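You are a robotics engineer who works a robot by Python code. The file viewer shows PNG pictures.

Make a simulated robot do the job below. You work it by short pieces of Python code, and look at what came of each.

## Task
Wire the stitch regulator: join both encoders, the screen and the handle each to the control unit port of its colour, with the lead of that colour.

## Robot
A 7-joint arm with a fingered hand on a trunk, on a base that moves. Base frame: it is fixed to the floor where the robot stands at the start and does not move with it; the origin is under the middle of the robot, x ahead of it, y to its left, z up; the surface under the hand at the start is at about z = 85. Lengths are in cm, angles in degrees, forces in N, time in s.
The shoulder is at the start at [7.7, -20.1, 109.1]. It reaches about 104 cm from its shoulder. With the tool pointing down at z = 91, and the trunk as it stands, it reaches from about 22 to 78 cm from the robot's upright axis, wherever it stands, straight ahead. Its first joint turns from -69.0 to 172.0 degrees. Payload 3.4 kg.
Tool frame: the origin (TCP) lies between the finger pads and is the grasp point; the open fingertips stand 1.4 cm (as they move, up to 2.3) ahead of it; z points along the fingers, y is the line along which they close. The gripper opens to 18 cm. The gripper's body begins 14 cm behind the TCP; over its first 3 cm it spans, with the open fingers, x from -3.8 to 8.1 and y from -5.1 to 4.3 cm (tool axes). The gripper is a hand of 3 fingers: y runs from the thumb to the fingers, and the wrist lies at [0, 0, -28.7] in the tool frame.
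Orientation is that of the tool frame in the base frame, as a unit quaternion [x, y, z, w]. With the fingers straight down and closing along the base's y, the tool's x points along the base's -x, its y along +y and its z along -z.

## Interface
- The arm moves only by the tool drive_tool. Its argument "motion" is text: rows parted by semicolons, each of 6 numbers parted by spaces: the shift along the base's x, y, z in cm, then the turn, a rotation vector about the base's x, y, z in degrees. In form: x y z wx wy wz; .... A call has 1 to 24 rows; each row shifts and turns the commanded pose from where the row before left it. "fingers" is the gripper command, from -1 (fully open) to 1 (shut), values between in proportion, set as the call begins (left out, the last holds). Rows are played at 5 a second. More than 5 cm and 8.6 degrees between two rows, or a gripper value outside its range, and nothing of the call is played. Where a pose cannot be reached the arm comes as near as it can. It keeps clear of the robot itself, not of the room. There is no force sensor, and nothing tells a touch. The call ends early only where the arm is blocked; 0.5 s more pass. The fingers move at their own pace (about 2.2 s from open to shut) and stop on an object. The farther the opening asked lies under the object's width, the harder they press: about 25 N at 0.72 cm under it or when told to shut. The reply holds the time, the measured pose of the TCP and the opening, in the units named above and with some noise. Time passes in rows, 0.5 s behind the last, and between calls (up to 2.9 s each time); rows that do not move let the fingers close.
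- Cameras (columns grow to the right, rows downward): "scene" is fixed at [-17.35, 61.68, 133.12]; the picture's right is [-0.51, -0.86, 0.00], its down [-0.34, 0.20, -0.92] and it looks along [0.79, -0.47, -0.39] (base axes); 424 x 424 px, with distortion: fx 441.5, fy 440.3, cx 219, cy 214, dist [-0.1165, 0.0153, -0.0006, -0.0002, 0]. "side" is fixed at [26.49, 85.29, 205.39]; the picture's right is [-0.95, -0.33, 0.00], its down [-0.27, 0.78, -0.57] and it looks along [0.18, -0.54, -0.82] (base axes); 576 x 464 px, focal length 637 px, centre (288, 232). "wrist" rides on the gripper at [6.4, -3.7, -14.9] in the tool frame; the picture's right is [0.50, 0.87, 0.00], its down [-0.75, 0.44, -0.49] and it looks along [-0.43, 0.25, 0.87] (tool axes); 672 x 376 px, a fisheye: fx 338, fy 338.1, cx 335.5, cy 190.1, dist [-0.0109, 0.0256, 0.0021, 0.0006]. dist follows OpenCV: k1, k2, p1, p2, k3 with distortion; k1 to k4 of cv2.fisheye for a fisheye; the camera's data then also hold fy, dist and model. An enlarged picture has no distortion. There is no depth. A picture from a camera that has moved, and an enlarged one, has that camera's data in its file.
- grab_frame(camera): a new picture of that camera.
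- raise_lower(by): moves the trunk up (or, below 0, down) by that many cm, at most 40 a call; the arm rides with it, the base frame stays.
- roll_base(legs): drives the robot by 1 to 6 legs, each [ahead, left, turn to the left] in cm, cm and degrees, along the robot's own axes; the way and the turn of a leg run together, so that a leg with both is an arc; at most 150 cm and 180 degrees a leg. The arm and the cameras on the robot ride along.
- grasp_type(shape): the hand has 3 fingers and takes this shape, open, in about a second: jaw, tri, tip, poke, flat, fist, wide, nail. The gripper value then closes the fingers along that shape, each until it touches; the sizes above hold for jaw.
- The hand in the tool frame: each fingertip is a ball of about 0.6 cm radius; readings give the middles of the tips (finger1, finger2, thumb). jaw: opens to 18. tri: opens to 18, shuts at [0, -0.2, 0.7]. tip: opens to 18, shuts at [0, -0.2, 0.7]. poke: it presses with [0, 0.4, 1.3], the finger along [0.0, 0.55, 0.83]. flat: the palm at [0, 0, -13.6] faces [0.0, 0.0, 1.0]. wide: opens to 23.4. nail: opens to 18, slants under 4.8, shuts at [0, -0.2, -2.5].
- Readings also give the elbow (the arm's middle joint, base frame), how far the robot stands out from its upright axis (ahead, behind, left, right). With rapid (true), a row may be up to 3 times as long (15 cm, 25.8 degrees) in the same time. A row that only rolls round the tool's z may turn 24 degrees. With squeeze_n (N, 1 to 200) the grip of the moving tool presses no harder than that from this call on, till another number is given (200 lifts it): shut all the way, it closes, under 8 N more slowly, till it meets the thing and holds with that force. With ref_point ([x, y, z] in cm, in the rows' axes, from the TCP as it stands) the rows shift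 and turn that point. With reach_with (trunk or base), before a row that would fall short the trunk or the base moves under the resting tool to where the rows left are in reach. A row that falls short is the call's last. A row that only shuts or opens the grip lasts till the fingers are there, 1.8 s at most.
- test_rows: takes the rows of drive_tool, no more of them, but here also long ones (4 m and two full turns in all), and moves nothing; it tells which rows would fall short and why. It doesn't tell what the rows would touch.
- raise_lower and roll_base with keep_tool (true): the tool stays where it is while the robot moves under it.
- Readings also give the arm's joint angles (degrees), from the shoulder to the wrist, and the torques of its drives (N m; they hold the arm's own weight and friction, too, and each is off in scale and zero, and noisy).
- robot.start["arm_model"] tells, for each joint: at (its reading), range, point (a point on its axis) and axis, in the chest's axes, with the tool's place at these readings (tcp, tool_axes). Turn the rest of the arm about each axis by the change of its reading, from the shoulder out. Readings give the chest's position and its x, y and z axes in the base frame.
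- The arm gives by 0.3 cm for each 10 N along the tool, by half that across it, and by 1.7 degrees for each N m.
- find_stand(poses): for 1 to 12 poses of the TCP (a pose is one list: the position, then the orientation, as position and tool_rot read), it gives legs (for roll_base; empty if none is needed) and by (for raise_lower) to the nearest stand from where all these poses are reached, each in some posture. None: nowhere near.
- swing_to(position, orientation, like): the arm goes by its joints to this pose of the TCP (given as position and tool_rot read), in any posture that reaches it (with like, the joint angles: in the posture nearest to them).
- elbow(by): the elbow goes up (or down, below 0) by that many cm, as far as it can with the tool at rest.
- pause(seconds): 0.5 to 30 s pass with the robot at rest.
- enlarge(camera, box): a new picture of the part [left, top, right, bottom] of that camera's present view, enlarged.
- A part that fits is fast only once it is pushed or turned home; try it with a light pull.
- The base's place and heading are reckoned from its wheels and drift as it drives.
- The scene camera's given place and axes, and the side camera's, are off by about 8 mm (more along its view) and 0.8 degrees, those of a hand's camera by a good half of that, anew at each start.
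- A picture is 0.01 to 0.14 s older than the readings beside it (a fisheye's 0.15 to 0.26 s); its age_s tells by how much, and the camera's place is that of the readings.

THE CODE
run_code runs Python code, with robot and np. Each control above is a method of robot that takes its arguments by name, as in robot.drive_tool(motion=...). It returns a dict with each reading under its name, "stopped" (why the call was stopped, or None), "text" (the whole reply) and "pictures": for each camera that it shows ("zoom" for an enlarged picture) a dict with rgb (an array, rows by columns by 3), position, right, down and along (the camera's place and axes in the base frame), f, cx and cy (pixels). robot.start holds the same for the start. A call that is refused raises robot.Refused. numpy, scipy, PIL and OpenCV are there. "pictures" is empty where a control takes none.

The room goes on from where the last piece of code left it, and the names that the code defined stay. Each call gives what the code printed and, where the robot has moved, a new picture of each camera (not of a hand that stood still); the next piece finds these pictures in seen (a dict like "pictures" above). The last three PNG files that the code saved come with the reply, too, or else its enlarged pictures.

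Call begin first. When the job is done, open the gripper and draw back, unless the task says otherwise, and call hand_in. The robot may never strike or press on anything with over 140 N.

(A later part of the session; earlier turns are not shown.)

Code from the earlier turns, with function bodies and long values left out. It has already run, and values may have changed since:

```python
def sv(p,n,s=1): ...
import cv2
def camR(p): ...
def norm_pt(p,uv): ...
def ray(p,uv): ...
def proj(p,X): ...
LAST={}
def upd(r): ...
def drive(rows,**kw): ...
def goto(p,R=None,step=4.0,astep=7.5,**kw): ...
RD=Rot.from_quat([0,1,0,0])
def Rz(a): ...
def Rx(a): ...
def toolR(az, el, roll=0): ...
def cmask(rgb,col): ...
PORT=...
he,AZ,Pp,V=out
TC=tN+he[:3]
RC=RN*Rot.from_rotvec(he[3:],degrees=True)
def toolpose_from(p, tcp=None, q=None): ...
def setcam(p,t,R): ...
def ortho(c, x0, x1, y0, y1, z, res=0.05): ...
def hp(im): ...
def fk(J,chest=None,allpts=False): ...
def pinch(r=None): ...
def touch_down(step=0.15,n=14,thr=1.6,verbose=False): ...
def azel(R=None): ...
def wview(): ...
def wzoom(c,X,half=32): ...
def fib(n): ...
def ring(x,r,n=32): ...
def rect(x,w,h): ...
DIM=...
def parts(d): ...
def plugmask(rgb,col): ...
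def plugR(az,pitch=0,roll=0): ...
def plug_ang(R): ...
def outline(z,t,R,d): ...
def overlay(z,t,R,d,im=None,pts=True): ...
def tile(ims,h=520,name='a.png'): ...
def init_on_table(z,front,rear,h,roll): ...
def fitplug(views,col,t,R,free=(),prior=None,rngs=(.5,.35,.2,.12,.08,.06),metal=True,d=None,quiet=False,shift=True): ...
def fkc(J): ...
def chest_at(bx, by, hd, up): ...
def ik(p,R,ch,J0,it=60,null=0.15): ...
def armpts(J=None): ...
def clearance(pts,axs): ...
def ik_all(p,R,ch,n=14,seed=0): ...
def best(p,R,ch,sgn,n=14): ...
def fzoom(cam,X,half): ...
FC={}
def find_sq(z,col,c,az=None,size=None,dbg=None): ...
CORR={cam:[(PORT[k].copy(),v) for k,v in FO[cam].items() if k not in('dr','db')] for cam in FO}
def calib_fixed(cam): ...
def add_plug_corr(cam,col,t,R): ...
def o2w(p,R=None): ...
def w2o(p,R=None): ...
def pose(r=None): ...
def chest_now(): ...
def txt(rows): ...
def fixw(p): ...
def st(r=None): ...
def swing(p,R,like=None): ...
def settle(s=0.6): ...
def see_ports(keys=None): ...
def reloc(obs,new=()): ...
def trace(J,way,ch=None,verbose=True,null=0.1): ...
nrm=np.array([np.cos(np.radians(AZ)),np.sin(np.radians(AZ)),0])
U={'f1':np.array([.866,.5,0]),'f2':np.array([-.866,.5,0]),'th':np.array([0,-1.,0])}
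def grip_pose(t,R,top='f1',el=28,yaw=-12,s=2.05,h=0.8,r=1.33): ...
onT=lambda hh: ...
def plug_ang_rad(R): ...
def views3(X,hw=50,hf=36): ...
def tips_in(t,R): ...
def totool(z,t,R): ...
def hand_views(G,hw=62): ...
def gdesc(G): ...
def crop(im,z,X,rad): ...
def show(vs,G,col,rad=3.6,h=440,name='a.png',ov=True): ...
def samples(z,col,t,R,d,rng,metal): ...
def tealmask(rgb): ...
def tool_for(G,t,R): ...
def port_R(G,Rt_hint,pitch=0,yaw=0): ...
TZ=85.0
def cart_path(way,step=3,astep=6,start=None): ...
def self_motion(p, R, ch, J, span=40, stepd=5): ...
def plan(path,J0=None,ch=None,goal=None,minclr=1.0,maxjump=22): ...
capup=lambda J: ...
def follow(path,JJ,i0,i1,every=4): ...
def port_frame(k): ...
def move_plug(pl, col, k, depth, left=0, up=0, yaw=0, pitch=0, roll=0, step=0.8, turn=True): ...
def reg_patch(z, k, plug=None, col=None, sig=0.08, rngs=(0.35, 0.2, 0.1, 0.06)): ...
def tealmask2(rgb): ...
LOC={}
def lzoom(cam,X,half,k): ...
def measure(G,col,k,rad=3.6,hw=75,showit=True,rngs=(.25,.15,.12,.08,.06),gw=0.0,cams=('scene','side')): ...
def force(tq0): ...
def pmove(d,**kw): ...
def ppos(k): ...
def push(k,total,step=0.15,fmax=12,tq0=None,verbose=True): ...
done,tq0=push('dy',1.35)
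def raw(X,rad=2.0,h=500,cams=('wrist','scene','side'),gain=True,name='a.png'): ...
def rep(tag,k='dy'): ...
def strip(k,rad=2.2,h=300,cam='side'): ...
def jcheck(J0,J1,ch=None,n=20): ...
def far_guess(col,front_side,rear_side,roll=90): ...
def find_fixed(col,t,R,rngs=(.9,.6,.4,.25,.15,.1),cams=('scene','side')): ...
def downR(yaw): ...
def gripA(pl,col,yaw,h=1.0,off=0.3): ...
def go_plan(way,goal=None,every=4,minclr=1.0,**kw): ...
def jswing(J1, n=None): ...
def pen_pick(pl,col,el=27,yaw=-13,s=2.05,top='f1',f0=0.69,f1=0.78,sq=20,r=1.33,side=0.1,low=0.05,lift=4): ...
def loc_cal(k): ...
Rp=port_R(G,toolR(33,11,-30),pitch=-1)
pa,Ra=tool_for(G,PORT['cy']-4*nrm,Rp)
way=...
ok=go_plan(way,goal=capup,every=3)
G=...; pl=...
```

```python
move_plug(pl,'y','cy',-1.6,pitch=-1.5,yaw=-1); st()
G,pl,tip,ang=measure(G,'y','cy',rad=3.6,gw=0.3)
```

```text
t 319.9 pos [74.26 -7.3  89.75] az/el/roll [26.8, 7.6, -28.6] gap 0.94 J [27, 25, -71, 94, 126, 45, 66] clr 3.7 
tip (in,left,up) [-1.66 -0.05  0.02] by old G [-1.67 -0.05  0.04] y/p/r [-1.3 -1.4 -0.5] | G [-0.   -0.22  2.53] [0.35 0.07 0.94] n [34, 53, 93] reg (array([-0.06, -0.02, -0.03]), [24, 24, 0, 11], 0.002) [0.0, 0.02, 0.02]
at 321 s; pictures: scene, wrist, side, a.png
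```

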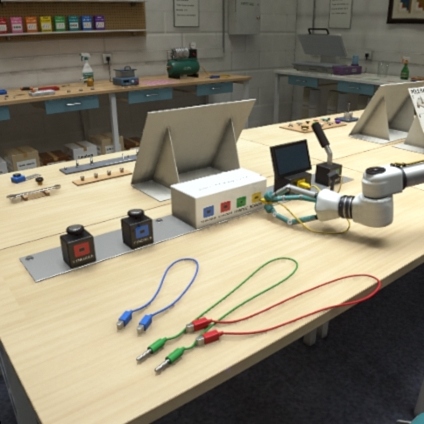

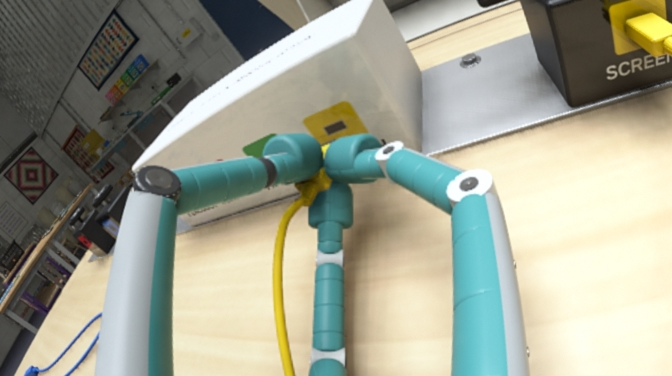

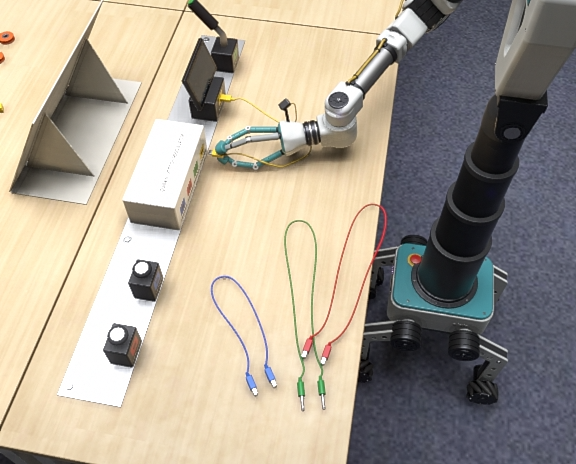

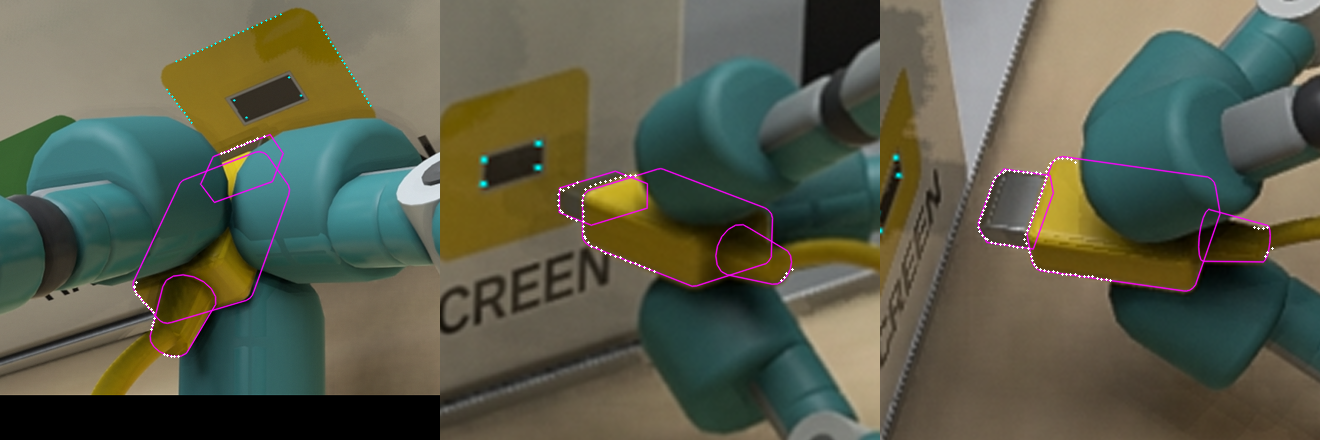

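```python
K='cy'
def rep(tag): print(tag,ppos(K),'F',np.round(force(tq0),1),LAST['finger_gap'])
move_plug(pl,'y',K,-0.45,turn=False,step=0.5)
done,tq0=push(K,1.3,fmax=6)
ims=[strip(K,2,360),strip(K,2,360,'scene')]; tile(ims,360)
```

```text
0.15 [-3.47 -1.03  0.12] F [0. 0. 0.] 0.94 
0.30 [-3.38 -0.91  0.1 ] F [-0.3 -0.3  0.3] 0.94 
0.45 [-3.19 -1.02  0.16] F [ 0.2 -0.1  0.3] 0.94 
0.60 [-3.19 -0.94  0.11] F [ 1.6 -0.   0.1] 0.94 
0.75 [-3.16 -0.96  0.09] F [ 4.3  1.2 -0.3] 0.95 
0.90 [-3.01 -0.94  0.17] F [ 5.1  1.3 -0.4] 0.95 
1.05 [-3.08 -0.99  0.11] F [ 7.1  2.1 -0.7] 0.96
at 325 s; pictures: scene, wrist, side, a.png
```

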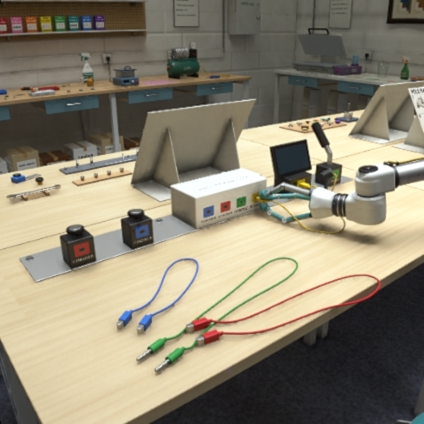

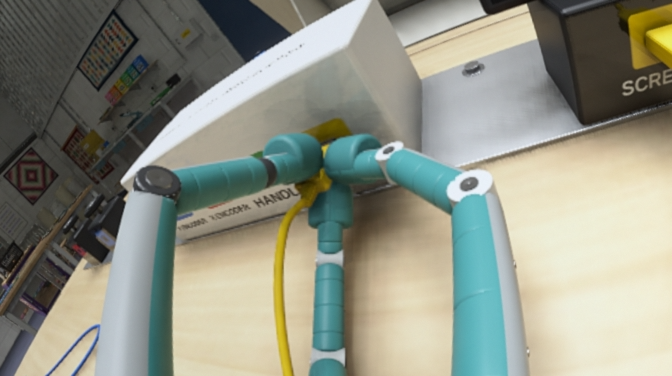

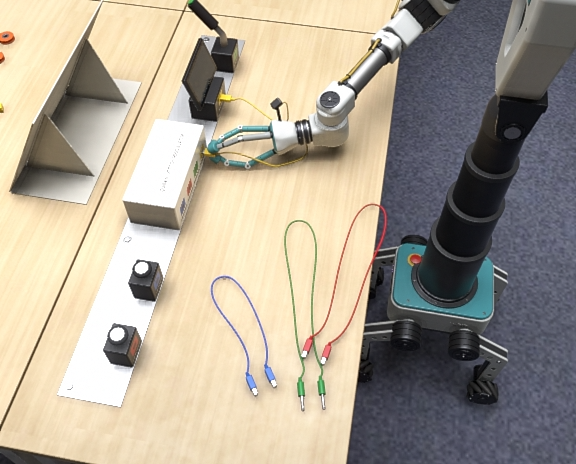

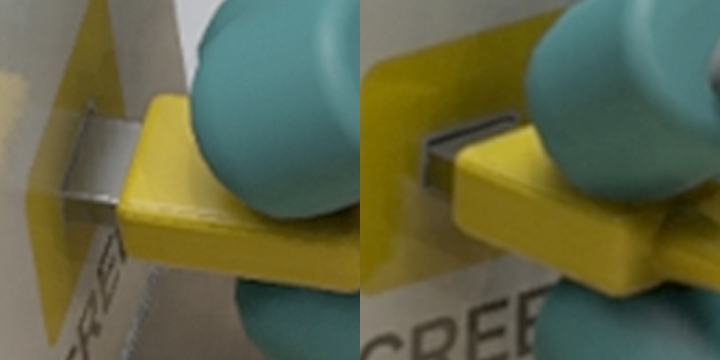

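```python
pmove([0.05,0,0.03],squeeze_n=30); ims=[]
for i in range(12):
    pmove([0.22,0.0,0.01]); rep(i)
    if i%3==2: ims.append(strip(K,1.8,300))
    if force(tq0)[0]>24: break
settle(1); ims.append(strip(K,1.8,300)); tile(ims,300)
```

```text
0 [-2.86 -1.03  0.09] F [ 9.9  3.7 -0.8] 1.02
1 [-2.65 -1.14  0.1 ] F [11.8  3.5 -0.9] 1.07
2 [-2.5  -1.13  0.14] F [14.4  4.5 -1. ] 1.09
3 [-2.19 -1.12  0.1 ] F [ 9.6  2.7 -0.2] 1.1
4 [-2.16 -1.13  0.1 ] F [16.   5.  -1.8] 1.1
5 [-2.21 -1.27  0.  ] F [19.5  5.5 -2.5] 1.1
6 [-2.18 -1.27  0.01] F [21.6  6.5 -2.9] 1.11
7 [-1.96 -1.1   0.18] F [22.2  6.5 -1.6] 1.15
8 [-1.91 -1.13  0.19] F [26.3  8.4 -3.1] 1.16
at 331 s; pictures: scene, wrist, side, a.png
```

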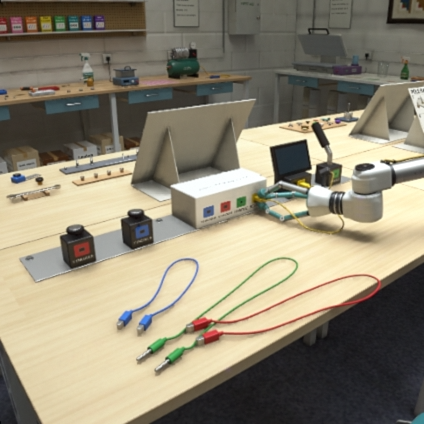

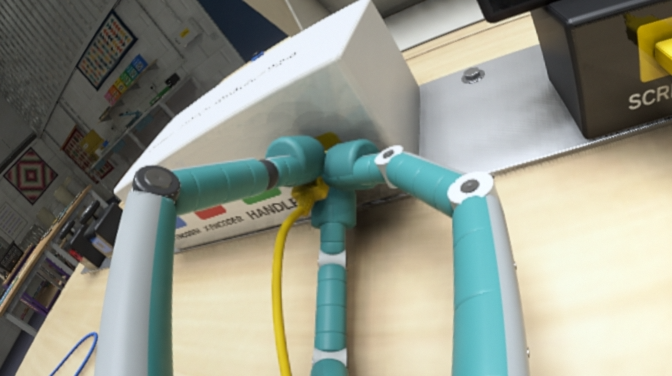

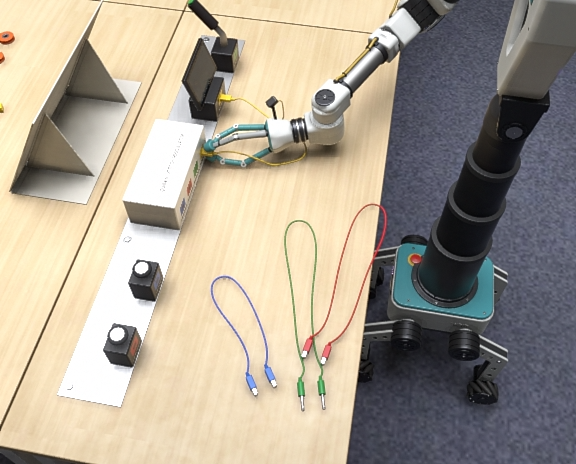

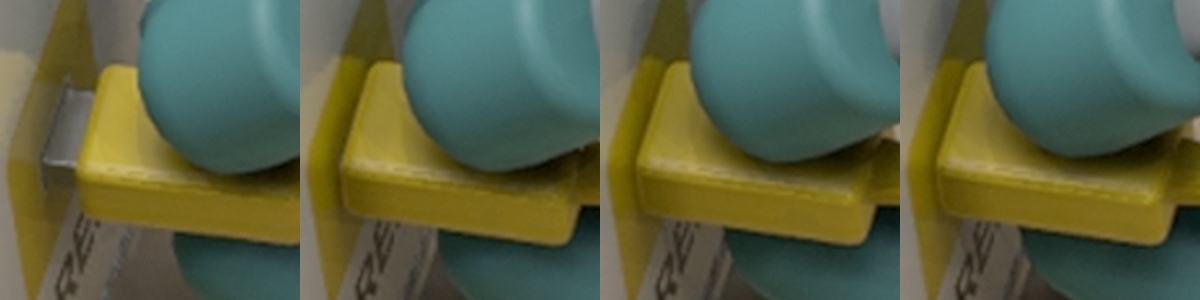

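```python
def unload(target=1.5,n=12,pull=None):
    for i in range(n):
        pmove([-0.22,-0.02,0])
        if force(tq0)[0]<(target if pull is None else -pull): break
    rep('unloaded' if pull is None else 'pulled')
def release(f=0.72):
    drive([np.zeros(6),[0,0,.1,0,0,0],[0,0,.15,0,0,0]],fingers=f); rep('open')
    for i in range(3): pmove([-0.9,0.0,0.08])
    for i in range(2): pmove([-1.2,-0.5,0.6])
    st()
ims=[strip(K,1.6,300)]; unload(pull=4.5); ims.append(strip(K,1.6,300)); pmove([0.35,0,0]); rep('neutral'); release(); ims.append(strip(K,1.6,300)); ims.append(strip(K,6,300,'scene')); tile(ims,300)
```

```text
pulled [-2.1  -1.11  0.28] F [-7.   0.6  1.3] 1.09
neutral [-2.08 -1.13  0.27] F [ 0.2  2.7 -0.6] 1.09
open [-1.91 -1.15  0.41] F [-2.5 -1.3  1.2] 2.58
t 340.4 pos [72.22 -8.71 91.65] az/el/roll [26.8, 7.7, -28.5] gap 2.55 J [26, 29, -71, 101, 128, 47, 63] clr 5.4
at 340 s; pictures: scene, wrist, side, a.png
```

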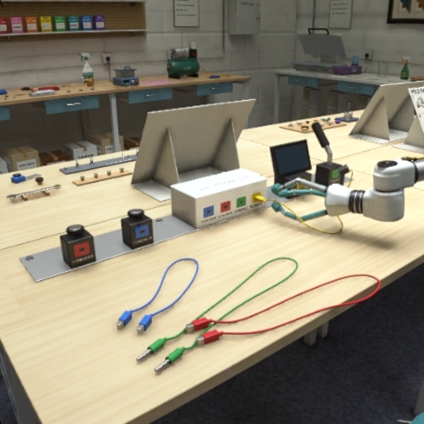

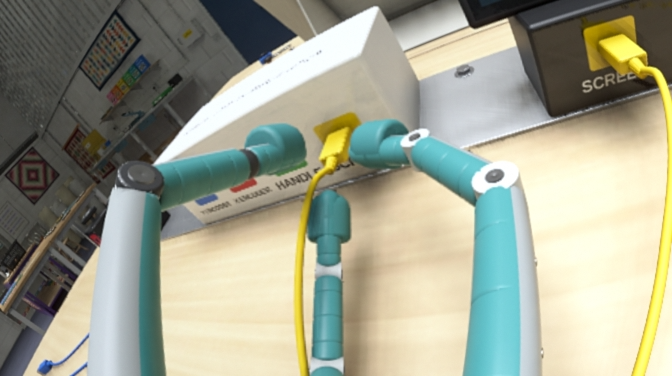

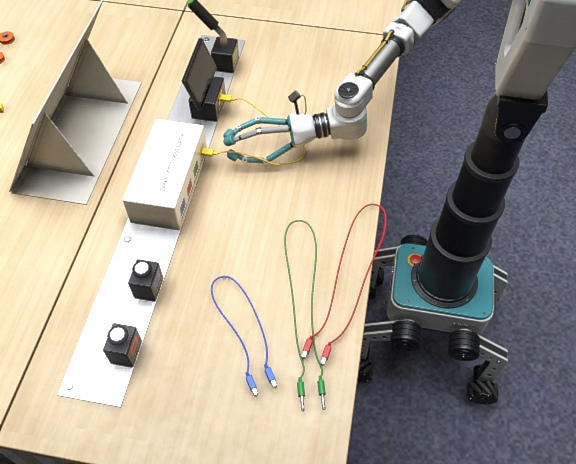

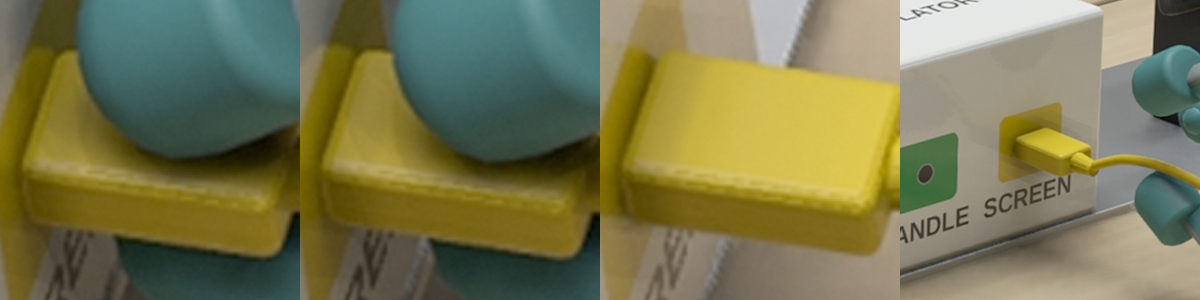

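```python
drive([np.r_[Rz(AZ).apply([-1,-1.5,0.5]),0,0,0]]*2+[np.r_[Rz(AZ).apply([-0.5,-0.3,2.5]),0,0,0]]*4); st()
def topview(x0=25,x1=90,y0=-55,y1=55,res=0.1,name='a.png',z=None):
    c=dict(FC['side']); ctr=proj(c,[[x,y,TZ] for x in(x0,x1) for y in(y0,y1)]); b=[max(0,int(ctr[:,0].min())),max(0,int(ctr[:,1].min())),min(576,int(ctr[:,0].max())),min(464,int(ctr[:,1].max()))]
    out=None
    xs=np.linspace(b[0],b[2],3).astype(int); ys=np.linspace(b[1],b[3],3).astype(int)
    for i in range(2):
        for j in range(2):
            zz=robot.enlarge(camera='side',box=[int(max(0,xs[i]-4)),int(max(0,ys[j]-4)),int(min(576,xs[i+1]+4)),int(min(464,ys[j+1]+4))])['pictures']['zoom']
            for k in ('position','right','down','along'): zz[k]=c[k]
            o=ortho(zz,x0,x1,y0,y1,z or TZ+0.3,res); m=cv2.erode((o.sum(2)>0).astype(np.uint8),np.ones((3,3),np.uint8))>0
            out=o if out is None else np.where(m[...,None],o,out)
    out=np.ascontiguousarray(out)
    for x in range(int(np.ceil(x0/10))*10,int(x1),10):
        for y in range(int(np.ceil(y0/10))*10,int(y1),10): cv2.drawMarker(out,(int((y1-y)/res),int((x1-x)/res)),(0,0,0),cv2.MARKER_CROSS,5,1)
        cv2.putText(out,str(x),(2,int((x1-x)/res)+4),0,0.4,(0,0,0),1)
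    for y in range(int(np.ceil(y0/10))*10,int(y1),10): cv2.putText(out,str(y),(int((y1-y)/res)-8,out.shape[0]-4),0,0.4,(255,0,0),1)
    sv(out,name)
topview()
```

```text
t 342.0 pos [ 68.94 -13.39 102.43] az/el/roll [26.8, 7.7, -28.5] gap 2.55 J [29, 42, -70, 124, 143, 55, 52] clr 16.2
at 342 s; pictures: scene, wrist, side, a.png
```

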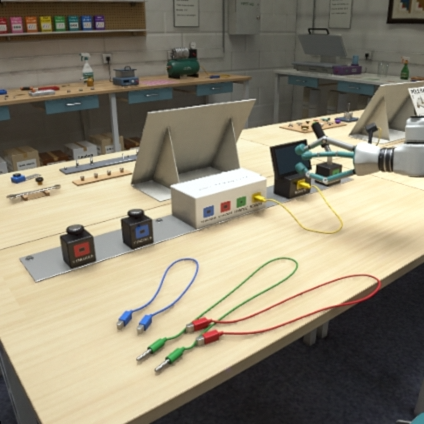

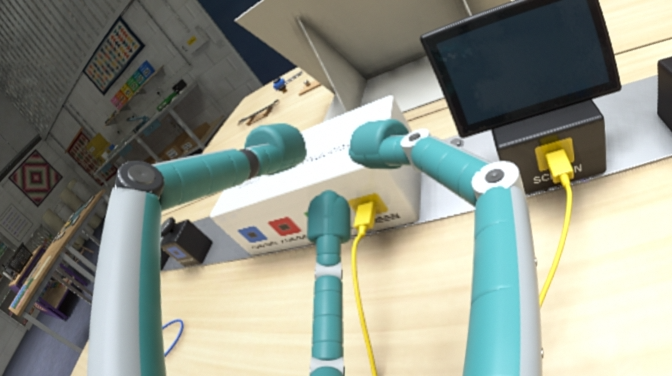

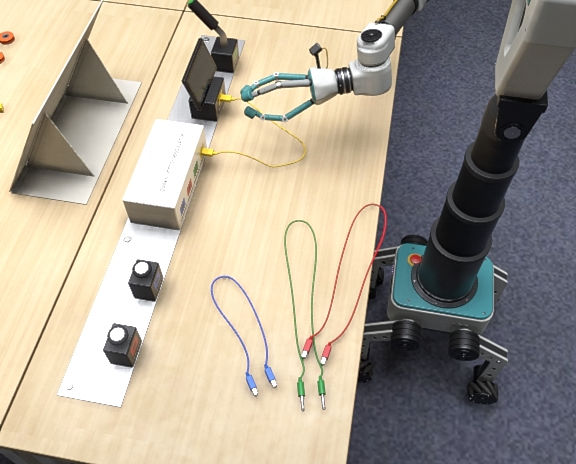

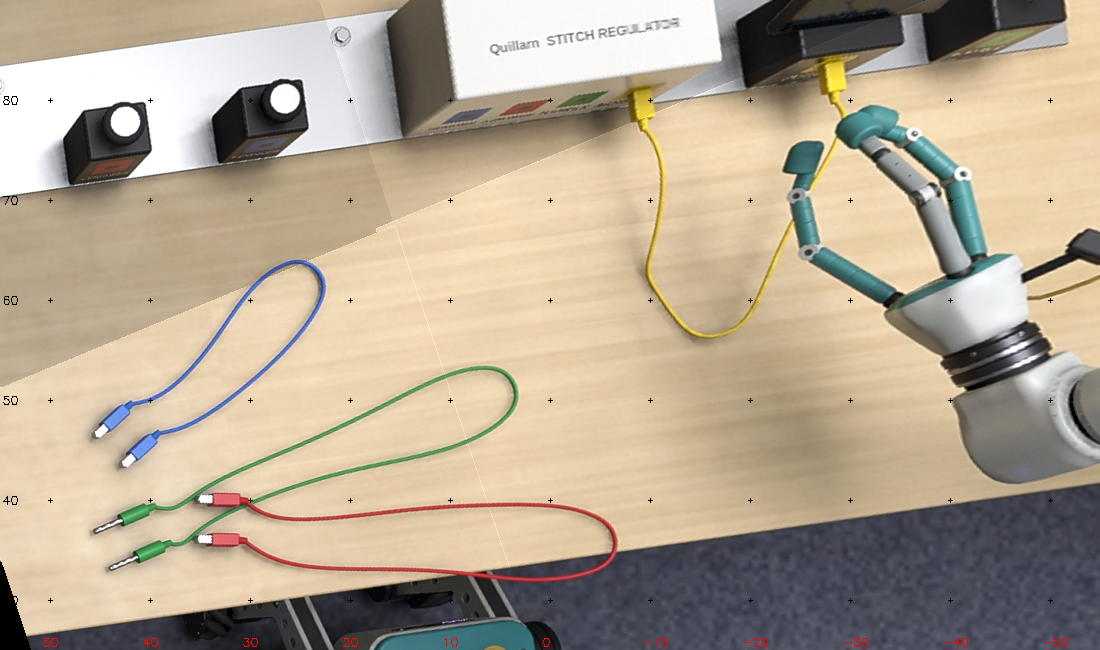

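```python
def chest_for(bx,by,hd):
    cp,C=chest_now(); b=LAST['robot x, y, heading']; b0=o2w(np.array([b[0],b[1],0.])); dR=Rz(hd-b[2])
    return dR.apply(cp-b0)+[bx,by,0],dR.as_matrix()@C
f=lambda s:None if s is None else (s[0],float(s[1]),s[2])
def bestf(p,R,ch,cond,n=16):
    s=[s for s in ik_all(p,R,ch,n) if cond(s[2])]; return f(s[0]) if s else None
for b in [(7.5,12,8),(6.5,22,8),(5,32,8)]:
    ch=chest_for(*b); print(b)
    print('  pick',bestf(np.array([50,41,86.6]),toolR(120,27,-120),ch,lambda J:J[5]>0))
    print('  down',bestf(np.array([48,43,86.6]),downR(133),ch,lambda J:J[5]>0),bestf(np.array([48,43,86.6]),downR(133-180),ch,lambda J:J[5]>0))
    for k in('cb','db','dr','cr'): print('  ',k,bestf(PORT[k]-3*nrm,toolR(29,7.5,-27),ch,lambda J:J[5]>25 and J[4]>90))
```

```text
(7.5, 12, 8)
  pick (26, 4.0, [61, 8, -121, 50, -4, 50, 114])
  down (10, 25.7, [64, -13, -92, 52, -112, 78, 33]) None
   cb (46, 2.3, [30, 42, -73, 95, 118, 36, 87])
   db (40, 3.1, [25, 19, -64, 87, 124, 36, 64])
   dr (23, 3.0, [32, 0, -74, 69, 123, 45, 68])
   cr (48, 2.0, [43, 47, -94, 95, 116, 45, 102])
(6.5, 22, 8)
  pick (22, 4.4, [64, 20, -125, 60, -2, 51, 107])
  down (26, 25.7, [65, 3, -93, 72, -112, 79, 37]) None
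   cb (50, 1.9, [43, 51, -94, 94, 110, 44, 108])
   db (41, 2.7, [28, 32, -70, 94, 123, 37, 75])
   dr (35, 3.1, [23, 12, -62, 84, 122, 36, 61])
   cr (52, 2.0, [42, 55, -95, 92, 103, 43, 118])
(5, 32, 8)
  pick (23, 4.6, [64, 29, -124, 62, -6, 58, 105])
  down (40, 25.7, [71, 17, -101, 85, -108, 73, 38]) None
   cb (46, 2.2, [42, 57, -96, 88, 96, 43, 126])
   db (48, 2.0, [30, 43, -74, 96, 116, 36, 89])
   dr (40, 2.9, [26, 26, -67, 92, 124, 38, 69])
   cr None
at 342 s; pictures: none, as the robot has not moved
```

```python
goto(pose()[0]+[-2,0,3]); st()
r=upd(robot.roll_base(legs=[[0,49.5,0]])); st(); print(r['robot x, y, heading'],r['stopped'])
# first guess of the encoder ports: scene camera ray on the plane of the faces
for k in('db','dr'):
    z=fzoom('scene',PORT[k],38); m=cmask(z['rgb'],k[1]); n,lab,stt,cen=cv2.connectedComponentsWithStats(m); u=proj(z,PORT[k])[0]
    j=min([i for i in range(1,n) if stt[i,4]>500],key=lambda i:np.linalg.norm(cen[i]-u)); o,d=ray(z,cen[j]); X=o+d*((PORT['cg']-o)@nrm)/(d@nrm); print(k,X); PORT[k]=np.r_[X[:2],89.53]
RO=[]
for p_,a in [(PORT['db']-10*nrm+[0,0,8],(20,12,-28)),(PORT['cb']-11*nrm+[0,3,8],(18,12,-28)),(PORT['db']-9*nrm+[0,9,7],(22,10,-28))]:
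    if go_plan([(p_,toolR(*a))],goal=capup,every=5): RO.append(see_ports())
reloc(RO,new=('db','dr')); sv(np.zeros((8,8,3),np.uint8),'a.png')
```

```text
t 343.1 pos [ 66.79 -13.34 105.54] az/el/roll [26.7, 7.7, -28.6] gap 2.55 J [29, 43, -69, 130, 145, 58, 48] clr 19.0 
t 346.8 pos [ 59.79  36.16 105.61] az/el/roll [26.6, 7.7, -28.7] gap 2.55 J [29, 43, -69, 130, 145, 58, 49] clr 19.1 
[5.71, 28.4, 7.7] None
db [73.75 30.47 89.56]
dr [71.63 45.26 89.55]
cost 5 margin 16 clr 13.2 end 13.2 endJ [26, 46, -68, 120, 143, 55, 58]
t 347.9 pos [63.89 28.34 97.55] az/el/roll [19.7, 11.9, -27.9] gap 2.55 J [24, 45, -66, 120, 142, 55, 56] clr 13.2 
['cb', 'dr'] cost 5 margin 22 clr 12.9 end 12.9 endJ [19, 64, -61, 120, 136, 44, 75]
t 352.3 pos [65.65 12.43 97.52] az/el/roll [18.4, 12.2, -27.8] gap 2.55 J [18, 64, -59, 121, 138, 44, 72] clr 13.2 
['cr', 'cg', 'db'] cost 6 margin 23 clr 11.1 end 11.1 endJ [25, 31, -66, 110, 140, 53, 52]
t 356.4 pos [64.82 38.53 96.55] az/el/roll [22.2, 10.0, -27.8] gap 2.55 J [23, 31, -64, 111, 139, 52, 50] clr 11.1 
['db'] db [73.95 30.7  89.35]
dr [71.63 45.22 89.6 ]
reloc [ 0.04  0.02 -0.01  0.01  0.02  0.04] rms 0.43
at 357 s; pictures: scene, wrist, side, a.png
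```

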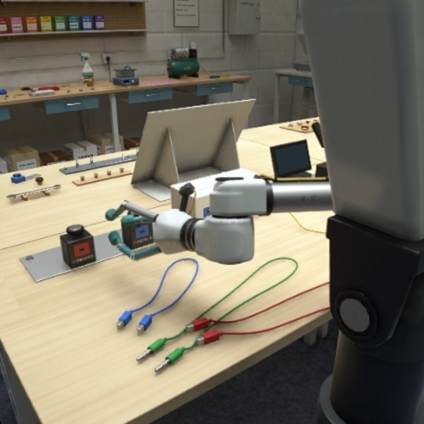

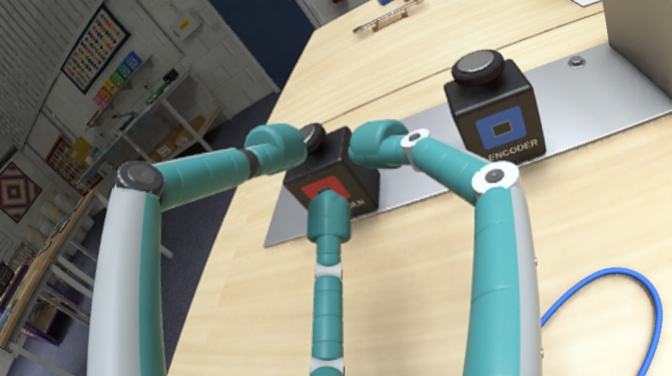

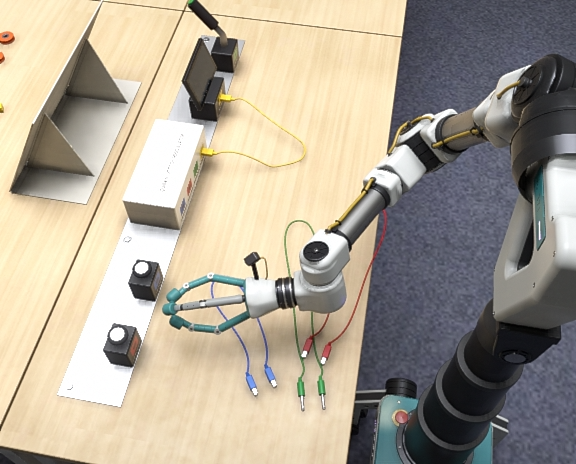

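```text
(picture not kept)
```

```python
def sq_centre(q): 
    h=lambda a:np.r_[a,1]; x=np.cross(np.cross(h(q[0]),h(q[2])),np.cross(h(q[1]),h(q[3]))); return x[:2]/x[2]
for k in('db','dr'):
    Xs=[]
    for o in RO:
        if k in o['sq']:
            p,R=o2w(*o['tool']); d=(R*RC).apply(np.r_[sq_centre(o['sq'][k]),1]); o_=p+R.apply(TC); Xs.append(o_+d*((PORT['cg']-o_)@nrm)/(d@nrm))
    print(k,np.array(Xs)); 
PORT['db']=np.array([73.75,30.5,89.53]); PORT['dr']=np.array([71.63,45.24,89.54])
B1=(np.array([47.3,44.3,85.8]),plugR(134,0,90)); B2=(np.array([44.4,41.6,85.8]),plugR(134,0,90))
gp,gR=gripA(B1,'b',134)
ok=go_plan([(np.array([60,38,99.]),toolR(45,4,-35)),(np.array([55,38,98.]),toolR(85,5,-50)),(np.array([50,40,97.]),toolR(120,35,-20)),(np.array([47,41,93.]),toolR(100,75,30)),],goal=lambda J:0 if J[5]>20 else 300,every=6)
```

```text
db [[73.74 30.61 89.49]
 [73.73 30.65 89.55]]
dr [[71.65 45.15 89.6 ]]
cost 376 margin 0 clr 10.1 end 10.1 endJ [18, 2, -41, 113, 28, -113, 172]
goal posture not met; not moving
at 357 s; pictures: none, as the robot has not moved
```

```python
PORT['db']=np.array([73.74,30.58,89.53]); PORT['dr']=np.array([71.64,45.2,89.55])
pos6=lambda J:0 if J[5]>20 else 300
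def try_ways(ways,goal,**kw):
    for w in ways:
        path=cart_path(w); JJ=plan(path,goal=goal,**kw)
        if JJ and goal(JJ[-1])==0: return w
ways=[[(np.array([62,38,z_]),toolR(45,e,-45)),(np.array([57,38,z_]),toolR(85,e,-75)),(np.array([50,40,96.]),toolR(120,30,-70)),(np.array([47,41,93.]),toolR(110,70,-10))] for z_,e in[(95,0),(97,-6),(95,6)]]
w=try_ways(ways,pos6)
if w:
    go_plan(w,goal=pos6,every=6); drive([np.zeros(6)]*2,fingers=0.0); settle()
    c=wview(); z=wzoom(c,[47,42,85.8],60); sv(z,'a.png'); BV=[z]
```

```text
no way at 27 of 37
no way at 27 of 37
no way at 26 of 36
at 357 s; pictures: none, as the robot has not moved
```

```python
w=ways[0]
for n in(2,3):
    path=cart_path(w[:n]); JJ=plan(path[:27],goal=pos6)
    if JJ: print(np.round(JJ[::3]+JJ[-2:]).astype(int))
print([azel(p[1]) for p in cart_path(w)[24:29]])
print([s for s in ik_all(*w[2],chest_now(),20) if s[2][5]>0][:5]); print([s for s in ik_all(*w[3],chest_now(),20) if s[2][5]>0][:5])
```

```text
cost 30 margin 22 clr 2.6 end 4.3 endJ [61, 39, -125, 84, 48, 52, 113]
[[  23   31  -64  111  139   52   50]
 [  33   38  -81  109  125   47   64]
 [  41   41  -95  105  106   44   78]
 [  46   43 -104  100   83   42   93]
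 [  53   42 -115   92   63   46  105]
 [  61   39 -125   84   48   52  113]
 [  58   40 -122   87   53   50  111]
 [  61   39 -125   84   48   52  113]]
cost 46 margin 12 clr 2.6 end 15.2 endJ [82, 31, -135, 82, 1, 48, 159]
[[  23   31  -64  111  139   52   50]
 [  28   38  -74  109  125   42   61]
 [  36   42  -88  106  105   40   77]
 [  41   43  -97  100   79   38   94]
 [  48   43 -108   92   57   43  108]
 [  56   40 -118   83   42   50  116]
 [  61   42 -116   83   16   44  138]
 [  75   37 -128   83    6   45  151]
 [  79   34 -132   83    3   46  155]
 [  82   31 -135   82    1   48  159]]
[(np.float64(117.7), np.float64(32.6), np.float64(-66.2)), (np.float64(115.5), np.float64(35.4), np.float64(-62.4)), (np.float64(113.4), np.float64(38.2), np.float64(-58.6)), (np.float64(111.5), np.float64(41.2), np.float64(-54.8)), (np.float64(109.8), np.float64(44.2), np.float64(-50.9))]
[(12, np.float64(15.2), [82, 31, -135, 82, 1, 48, 159]), (10, np.float64(15.3), [83, 31, -137, 82, 3, 47, 157]), (9, np.float64(15.4), [84, 30, -138, 83, 4, 47, 156]), (8, np.float64(15.4), [84, 30, -139, 83, 6, 47, 155]), (7, np.float64(14.0), [37, 29, -52, 71, -73, 78, -165])]
[(49, np.float64(28.5), [67, 30, -91, 95, -99, 64, -49]), (48, np.float64(28.5), [73, 29, -99, 94, -94, 58, -48]), (48, np.float64(28.5), [64, 30, -86, 95, -101, 67, -50]), (43, np.float64(28.5), [76, 28, -104, 94, -91, 55, -48]), (40, np.float64(28.5), [78, 28, -107, 94, -89, 53, -48])]
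at 357 s; pictures: none, as the robot has not moved
```

```python
def gripA(pl,col,single='th',side=1,h=0.9,off=0.3,s=None):
    # vertical hand; the single finger on the plug's left (side=1) or right
    az=plug_ang(pl[1])[0]; u=RD.apply(U[single]); Rt=Rz(az+90*side-np.degrees(np.arctan2(u[1],u[0])))*RD
    c=pl[0]+pl[1].apply([-(s or DIM[col]['L']/2),0,0]); c[2]=TZ+h
    return c-Rt.apply(off*U[single]+[0,0,0.7]),Rt
w=[(np.array([62,38,97.]),toolR(45,-4,-45)),(np.array([57,38,97.]),toolR(85,-4,-85)),(np.array([50,39,97.]),toolR(120,27,-120))]
if go_plan(w,goal=pos6,every=6):
    drive([np.zeros(6)]*2,fingers=0.0); settle()
    c=wview(); z=wzoom(c,[46.5,42,85.8],50); sv(z,'a.png'); BV=[z]
    for sg in ('th','f1','f2'):
        gp,gR=gripA(B1,'b',sg); print(sg,bestf(gp+[0,0,8],gR,chest_now(),lambda J:J[5]>0))
```

```text
cost 40 margin 24 clr 2.3 end 14.4 endJ [75, 36, -123, 79, -10, 52, 115]
t 365.6 pos [49.98 39.   97.05] az/el/roll [119.9, 26.8, -120.0] gap 2.55 J [75, 36, -123, 80, -11, 52, 115] clr 14.4 
th None
f1 (36, 33.7, [77, 13, -98, 86, -102, 79, 100])
f2 (35, 33.7, [78, 12, -100, 86, -101, 78, -20])
at 368 s; pictures: scene, wrist, side, a.png
```

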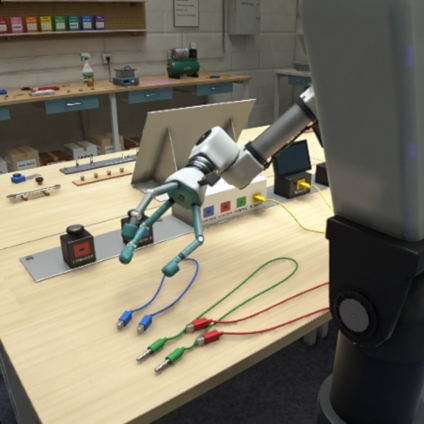

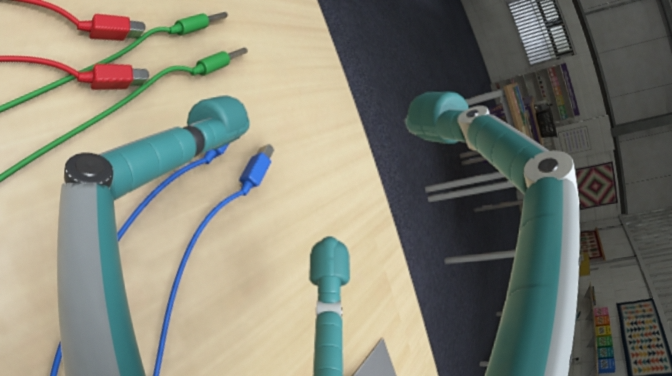

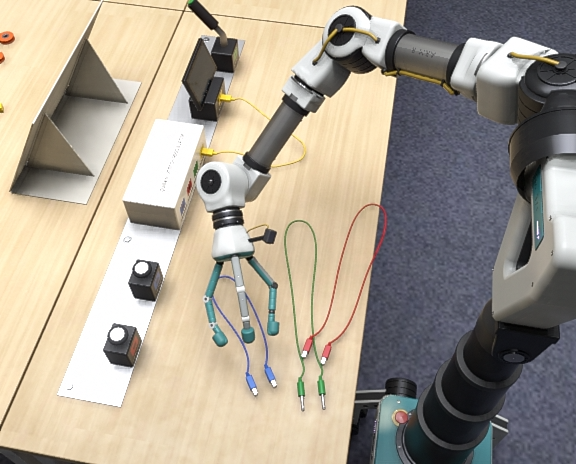

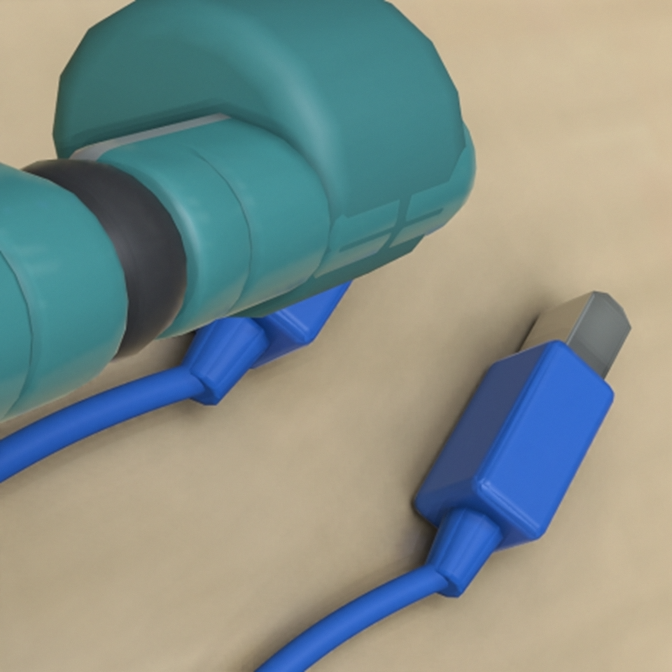

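```python
GV=[wzoom(c,[37,42,85.7],55)]; RV=[wzoom(c,[38,33,85.8],55)]
gp,gR=gripA(B1,'b','f1')
J1=ik(gp+[0,0,10],gR,chest_now(),[77,13,-98,86,-102,79,100],30,0.02)[0]; o=jcheck(LAST['joint angles'],J1)
if o[:,2].min()>93:
    jswing(J1); settle(); c=wview(); BV.append(wzoom(c,[46.8,42.2,85.8],55))
    goto([38,38,96]); settle(); c=wview(); GV.append(wzoom(c,[37,42,85.7],60)); RV.append(wzoom(c,[38,33,85.8],60))
    tile([z['rgb'] for z in (BV[1],GV[0],GV[1],RV[1])],380)
```

```text
tcp zmin 95.4, tcp nearest to faces -22.5, wrist -13.0 (z 110), clr 14.4
t 372.0 pos [48.55 43.59 96.62] az/el/roll [145.4, 89.8, 161.4] gap 8.93 J [79, 13, -98, 88, -100, 80, 101] clr 36.0
at 374 s; pictures: scene, wrist, side, a.png
```

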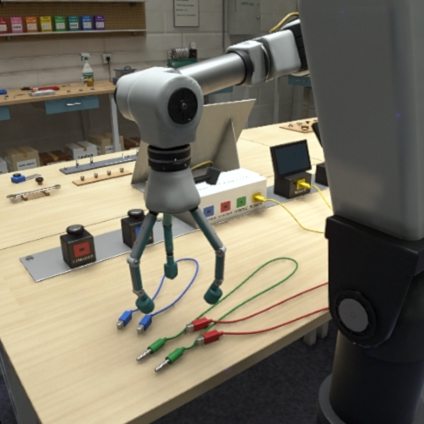

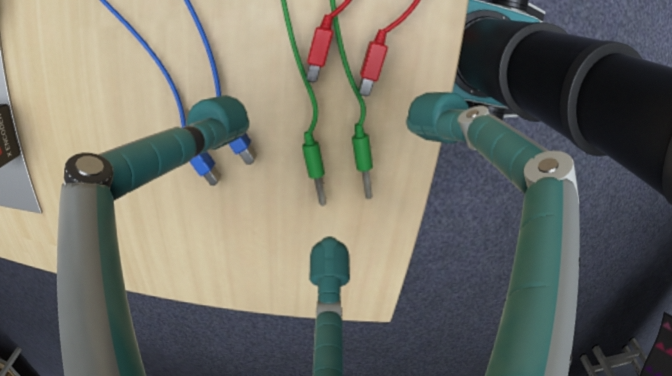

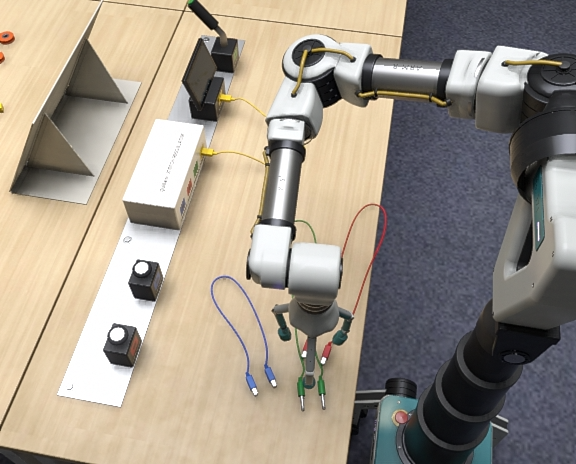

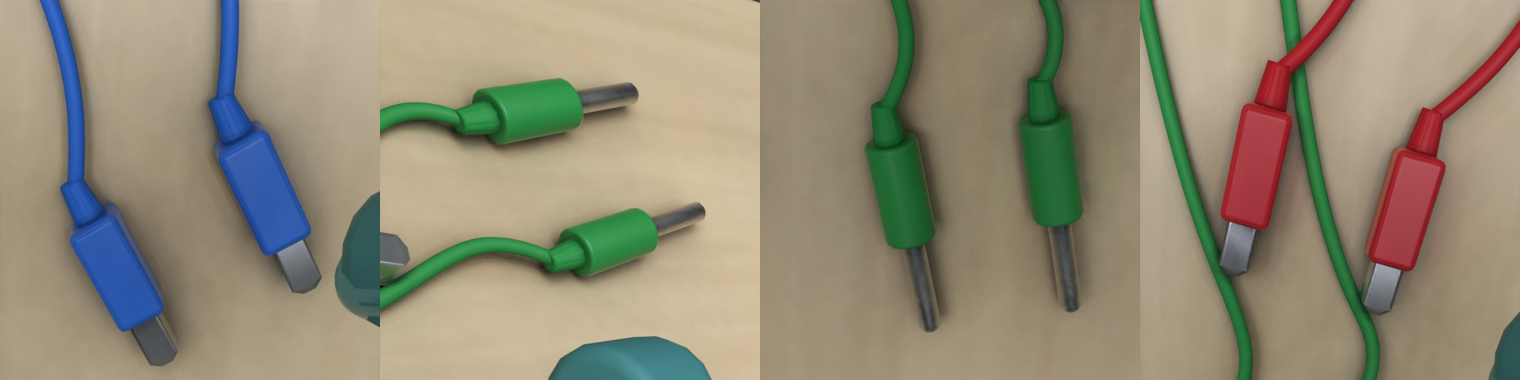

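```python
def px(z,x,y,off): return np.array([x-off,y])*672/380
DIM['b'].update(L=2.8,W=1.7,H=1.3,Lr=1.0,r1=.425,r2=.3,rr=.2,Lm=1.3,Wm=1.15,Hm=.8)
DIM['r']=DIM['b']; DIM['g'].update(Lr=1.0,r1=.425,r2=.3,rr=.1,L=3,Lm=2.9)
fr=('L','W','H','Lm','Wm','Hm','rr')
B1=init_on_table(BV[1],px(BV[1],140,322,0),px(BV[1],90,230,0),1.7,90); B2=init_on_table(BV[1],px(BV[1],288,245,0),px(BV[1],238,148,0),1.7,90)
R1=init_on_table(RV[1],px(0,1245,222,1140),px(0,1268,108,1140),1.7,90); R2=init_on_table(RV[1],px(0,1392,264,1140),px(0,1422,155,1140),1.7,90)
G1=init_on_table(GV[1],px(0,913,243,760),px(0,890,140,760),0.8,0); G2=init_on_table(GV[1],px(0,1058,220,760),px(0,1045,115,760),0.8,0)
G1[0][2]=G2[0][2]=TZ+.7
def fx(X,cams=('scene','side')):
    vs=[fzoom(c,X,38) for c in cams]
    for z in vs: z['ws']=0.03
    return vs
rg=(.6,.45,.3,.2,.12,.1,.08,.06)
vb=BV+fx(B1[0]); b1=fitplug(vb,'b',*B1,free=fr,rngs=rg); ims=[overlay(z,*b1) for z in vb[:2]]
vr=RV+fx(R2[0]); r2=fitplug(vr,'r',*R2,free=fr,rngs=rg); r1=fitplug(vr,'r',*R1,free=fr,rngs=rg)
vg=GV+fx(G1[0]); g1=fitplug(vg,'g',*G1,free=('L','W','Lm','Wm','rr','ch'),rngs=rg); g2=fitplug(vg,'g',*G2,free=('L','W','Lm','Wm','rr','ch'),rngs=rg); ims+=[overlay(z,*g2) for z in vg[:2]]
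tile(ims,380)
```

```text
plug [47.12 45.06 85.89] az/pitch/roll [132.2  -0.1  92.2] n [206, 172, 186, 173] med 0.007 {'L': 2.779, 'W': 1.612, 'H': 1.232, 'Lm': 1.329, 'Wm': 1.208, 'Hm': 0.739, 'rr': 0.202} sh [0.07 0.1  0.4  0.26]
plug [35.97 34.59 85.92] az/pitch/roll [88.8 -0.2 88.9] n [291, 203, 191, 199] med 0.0061 {'L': 2.768, 'W': 1.634, 'H': 1.263, 'Lm': 1.33, 'Wm': 1.255, 'Hm': 0.7, 'rr': 0.201} sh [0.06 0.07 0.36 0.13]
plug [39.92 34.53 85.86] az/pitch/roll [88.8  0.1 89.9] n [273, 220, 206, 96] med 0.0061 {'L': 2.785, 'W': 1.643, 'H': 1.307, 'Lm': 1.324, 'Wm': 1.255, 'Hm': 0.708, 'rr': 0.239} sh [0.04 0.05 0.4  0.16]
plug [37.88 43.31 85.85] az/pitch/roll [113.3  -0.2   3.1] n [205, 213, 148, 218] med 0.0056 {'L': 2.81, 'W': 1.374, 'Lm': 2.939, 'Wm': 0.617, 'rr': 0.047, 'ch': 0.166} sh [0.08 0.09 0.27 0.13]
plug [34.25 41.74 85.88] az/pitch/roll [113.3  -0.2   5.5] n [222, 210, 149, 234] med 0.0051 {'L': 2.803, 'W': 1.375, 'Lm': 2.956, 'Wm': 0.616, 'rr': 0.052, 'ch': 0.195} sh [0.09 0.09 0.35 0.28]
at 374 s; pictures: a.png
```

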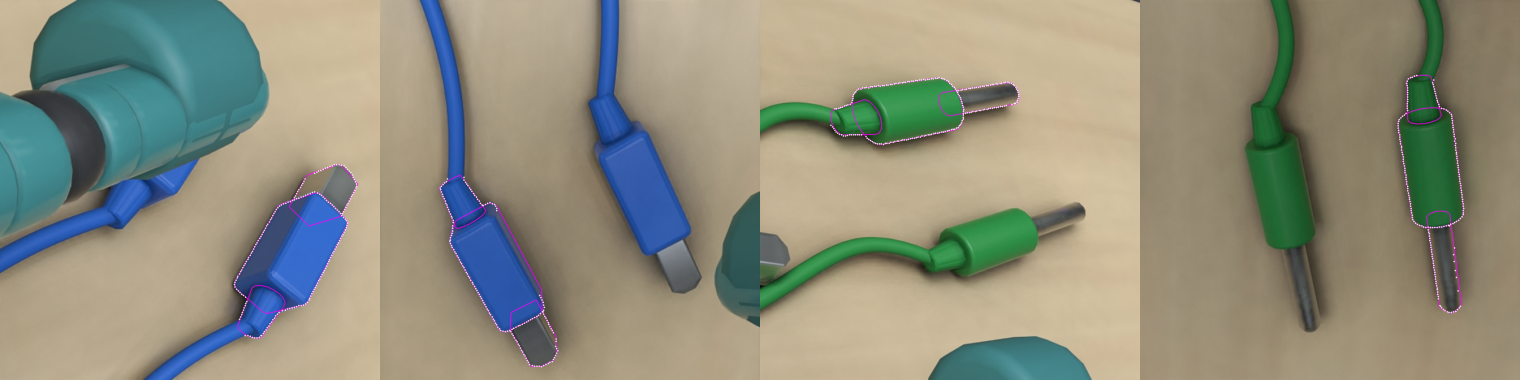

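```python
DIM['b'].update(L=2.79,W=1.63,H=1.27,Lm=1.33,Wm=1.2,Hm=.77,rr=.2); DIM['g'].update(L=2.8,W=1.38,H=1.38,Lm=2.95,Wm=.62,Hm=.62,rr=.05,ch=.18)
for V_,pl_ in((vb,b1),(vr,r1),(vg,g2)):
    for cam,z in zip(('scene','side'),V_[2:]): CORR[cam].append((pl_[0].copy(),norm_pt(z,proj(z,pl_[0]))[0]))
old={c:dict(FC[c]) for c in FC}
for cam in FC: calib_fixed(cam)
for (cm,k),v in list(LOC.items()):   # carry the local corrections over to the new calibration
    c=dict(old[cm]); u=(PORT[k]-c['position']-v)@camR(c); u2=(PORT[k]-FC[cm]['position'])@camR(FC[cm]); e=u2-u*u2[2]/u[2]; LOC[(cm,k)]=camR(FC[cm])@e
print(LOC)
B1,R1,R2,G1,G2=[p[:2] for p in(b1,r1,r2,g1,g2)]
TZ=85.1
def top_pick(pl,col,single='f1',side=1,f0=0.62,sq=12,h=0.85,lift=2.1,s=None):
    gp,gR=gripA(pl,col,single,side,h=h,s=s)
    goto(gp+[0,0,5],gR,fingers=0.3,astep=8); settle()
    vs=views3(pl[0]+pl[1].apply([-1,0,0]),55); vs[0]['ws']=1; vs[1]['ws']=vs[2]['ws']=0.03
    pl=fitplug(vs,col,*pl,prior=onT(DIM[col]['W']/2))[:2]
    gp,gR=gripA(pl,col,single,side,h=h,s=s)
    drive([np.zeros(6)]*3,fingers=f0); goto(gp+[0,0,2],gR); goto(gp,gR,step=0.8); settle(); st(); print(np.round(tips_in(*pl),2).tolist())
    drive([np.zeros(6)]*5,fingers=1.0,squeeze_n=sq); print(LAST['fingertips'],LAST['finger_gap'])
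    t_,R_=pose(); G=(R_.inv().apply(pl[0]-t_),R_.inv()*pl[1])
    drive([[0,0,0.7,0,0,0]]*int(round(lift/0.7)))
    vs,T_=hand_views(G); G=fitplug(vs,col,*G,prior=lambda t1,R1,d:(t1-G[0])*0.15)[:2]; gdesc(G); print(plug_ang(T_[1]*G[1])); show(vs,G,col,rad=4,h=340)
    return G
G=top_pick(B1,'b')
```

```text
scene [ 0.95  0.02  0.51  0.07 -0.2   0.54] res cm [ 0.08  0.01  0.07 -0.    0.03 -0.02  0.04 -0.01 -0.02 -0.   -0.11  0.01  0.01 -0.01  0.01 -0.02 -0.08  0.02 -0.04  0.07 -0.   -0.07]
side [-0.37 -0.13 -0.56  0.1  -0.21 -0.42] res cm [ 0.05  0.01  0.04 -0.04 -0.03  0.01 -0.03 -0.   -0.07  0.06  0.04  0.03  0.02 -0.07]
{('scene', 'cy'): array([-0.01, -0.03,  0.02]), ('side', 'cy'): array([-0.03,  0.02, -0.02]), ('scene', 'cg'): array([-0.01, -0.03,  0.02]), ('side', 'cg'): array([-0.03,  0.  , -0.01]), ('scene', 'cr'): array([-0.02, -0.05,  0.01]), ('side', 'cr'): array([-0.04, -0.01, -0.  ]), ('scene', 'cb'): array([-0.04, -0.06, -0.  ]), ('side', 'cb'): array([-0.05, -0.02,  0.  ])}
plug [47.07 45.06 85.89] az/pitch/roll [132.1   0.1  89.4] n [210, 182, 183] med 0.0078 {} sh [0.   0.64 0.31]
t 380.2 pos [48.14 44.12 86.71] az/el/roll [-145.0, 89.8, -127.1] gap 3.3 J [71, 10, -101, 80, -107, 73, 101] clr 25.8 
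[[-1.52, 0.09, -2.16], [0.53, 0.02, 1.35], [-3.5, 0.09, 1.37]]
[[1.47, 0.81, 0.82], [-0.5, 0.02, 0.54], [0.01, -0.88, 0.44]] 1.11
plug [-0.39  1.32  0.81] az/pitch/roll [126.4   0.6 -97.8] n [120, 55, 66] med 0.0079 {} sh [0.   0.17 0.12]
in hand: origin [-0.39  1.32  0.81] axis [-0.59  0.81  0.01] off-axis 89.4 tips in plug [[-1.41, 0.16, -1.14], [-1.04, 0.19, 1.03], [-2.01, 0.21, 1.02]]
[125.7  -0.6  82.1]
at 384 s; pictures: scene, wrist, side, a.png
```

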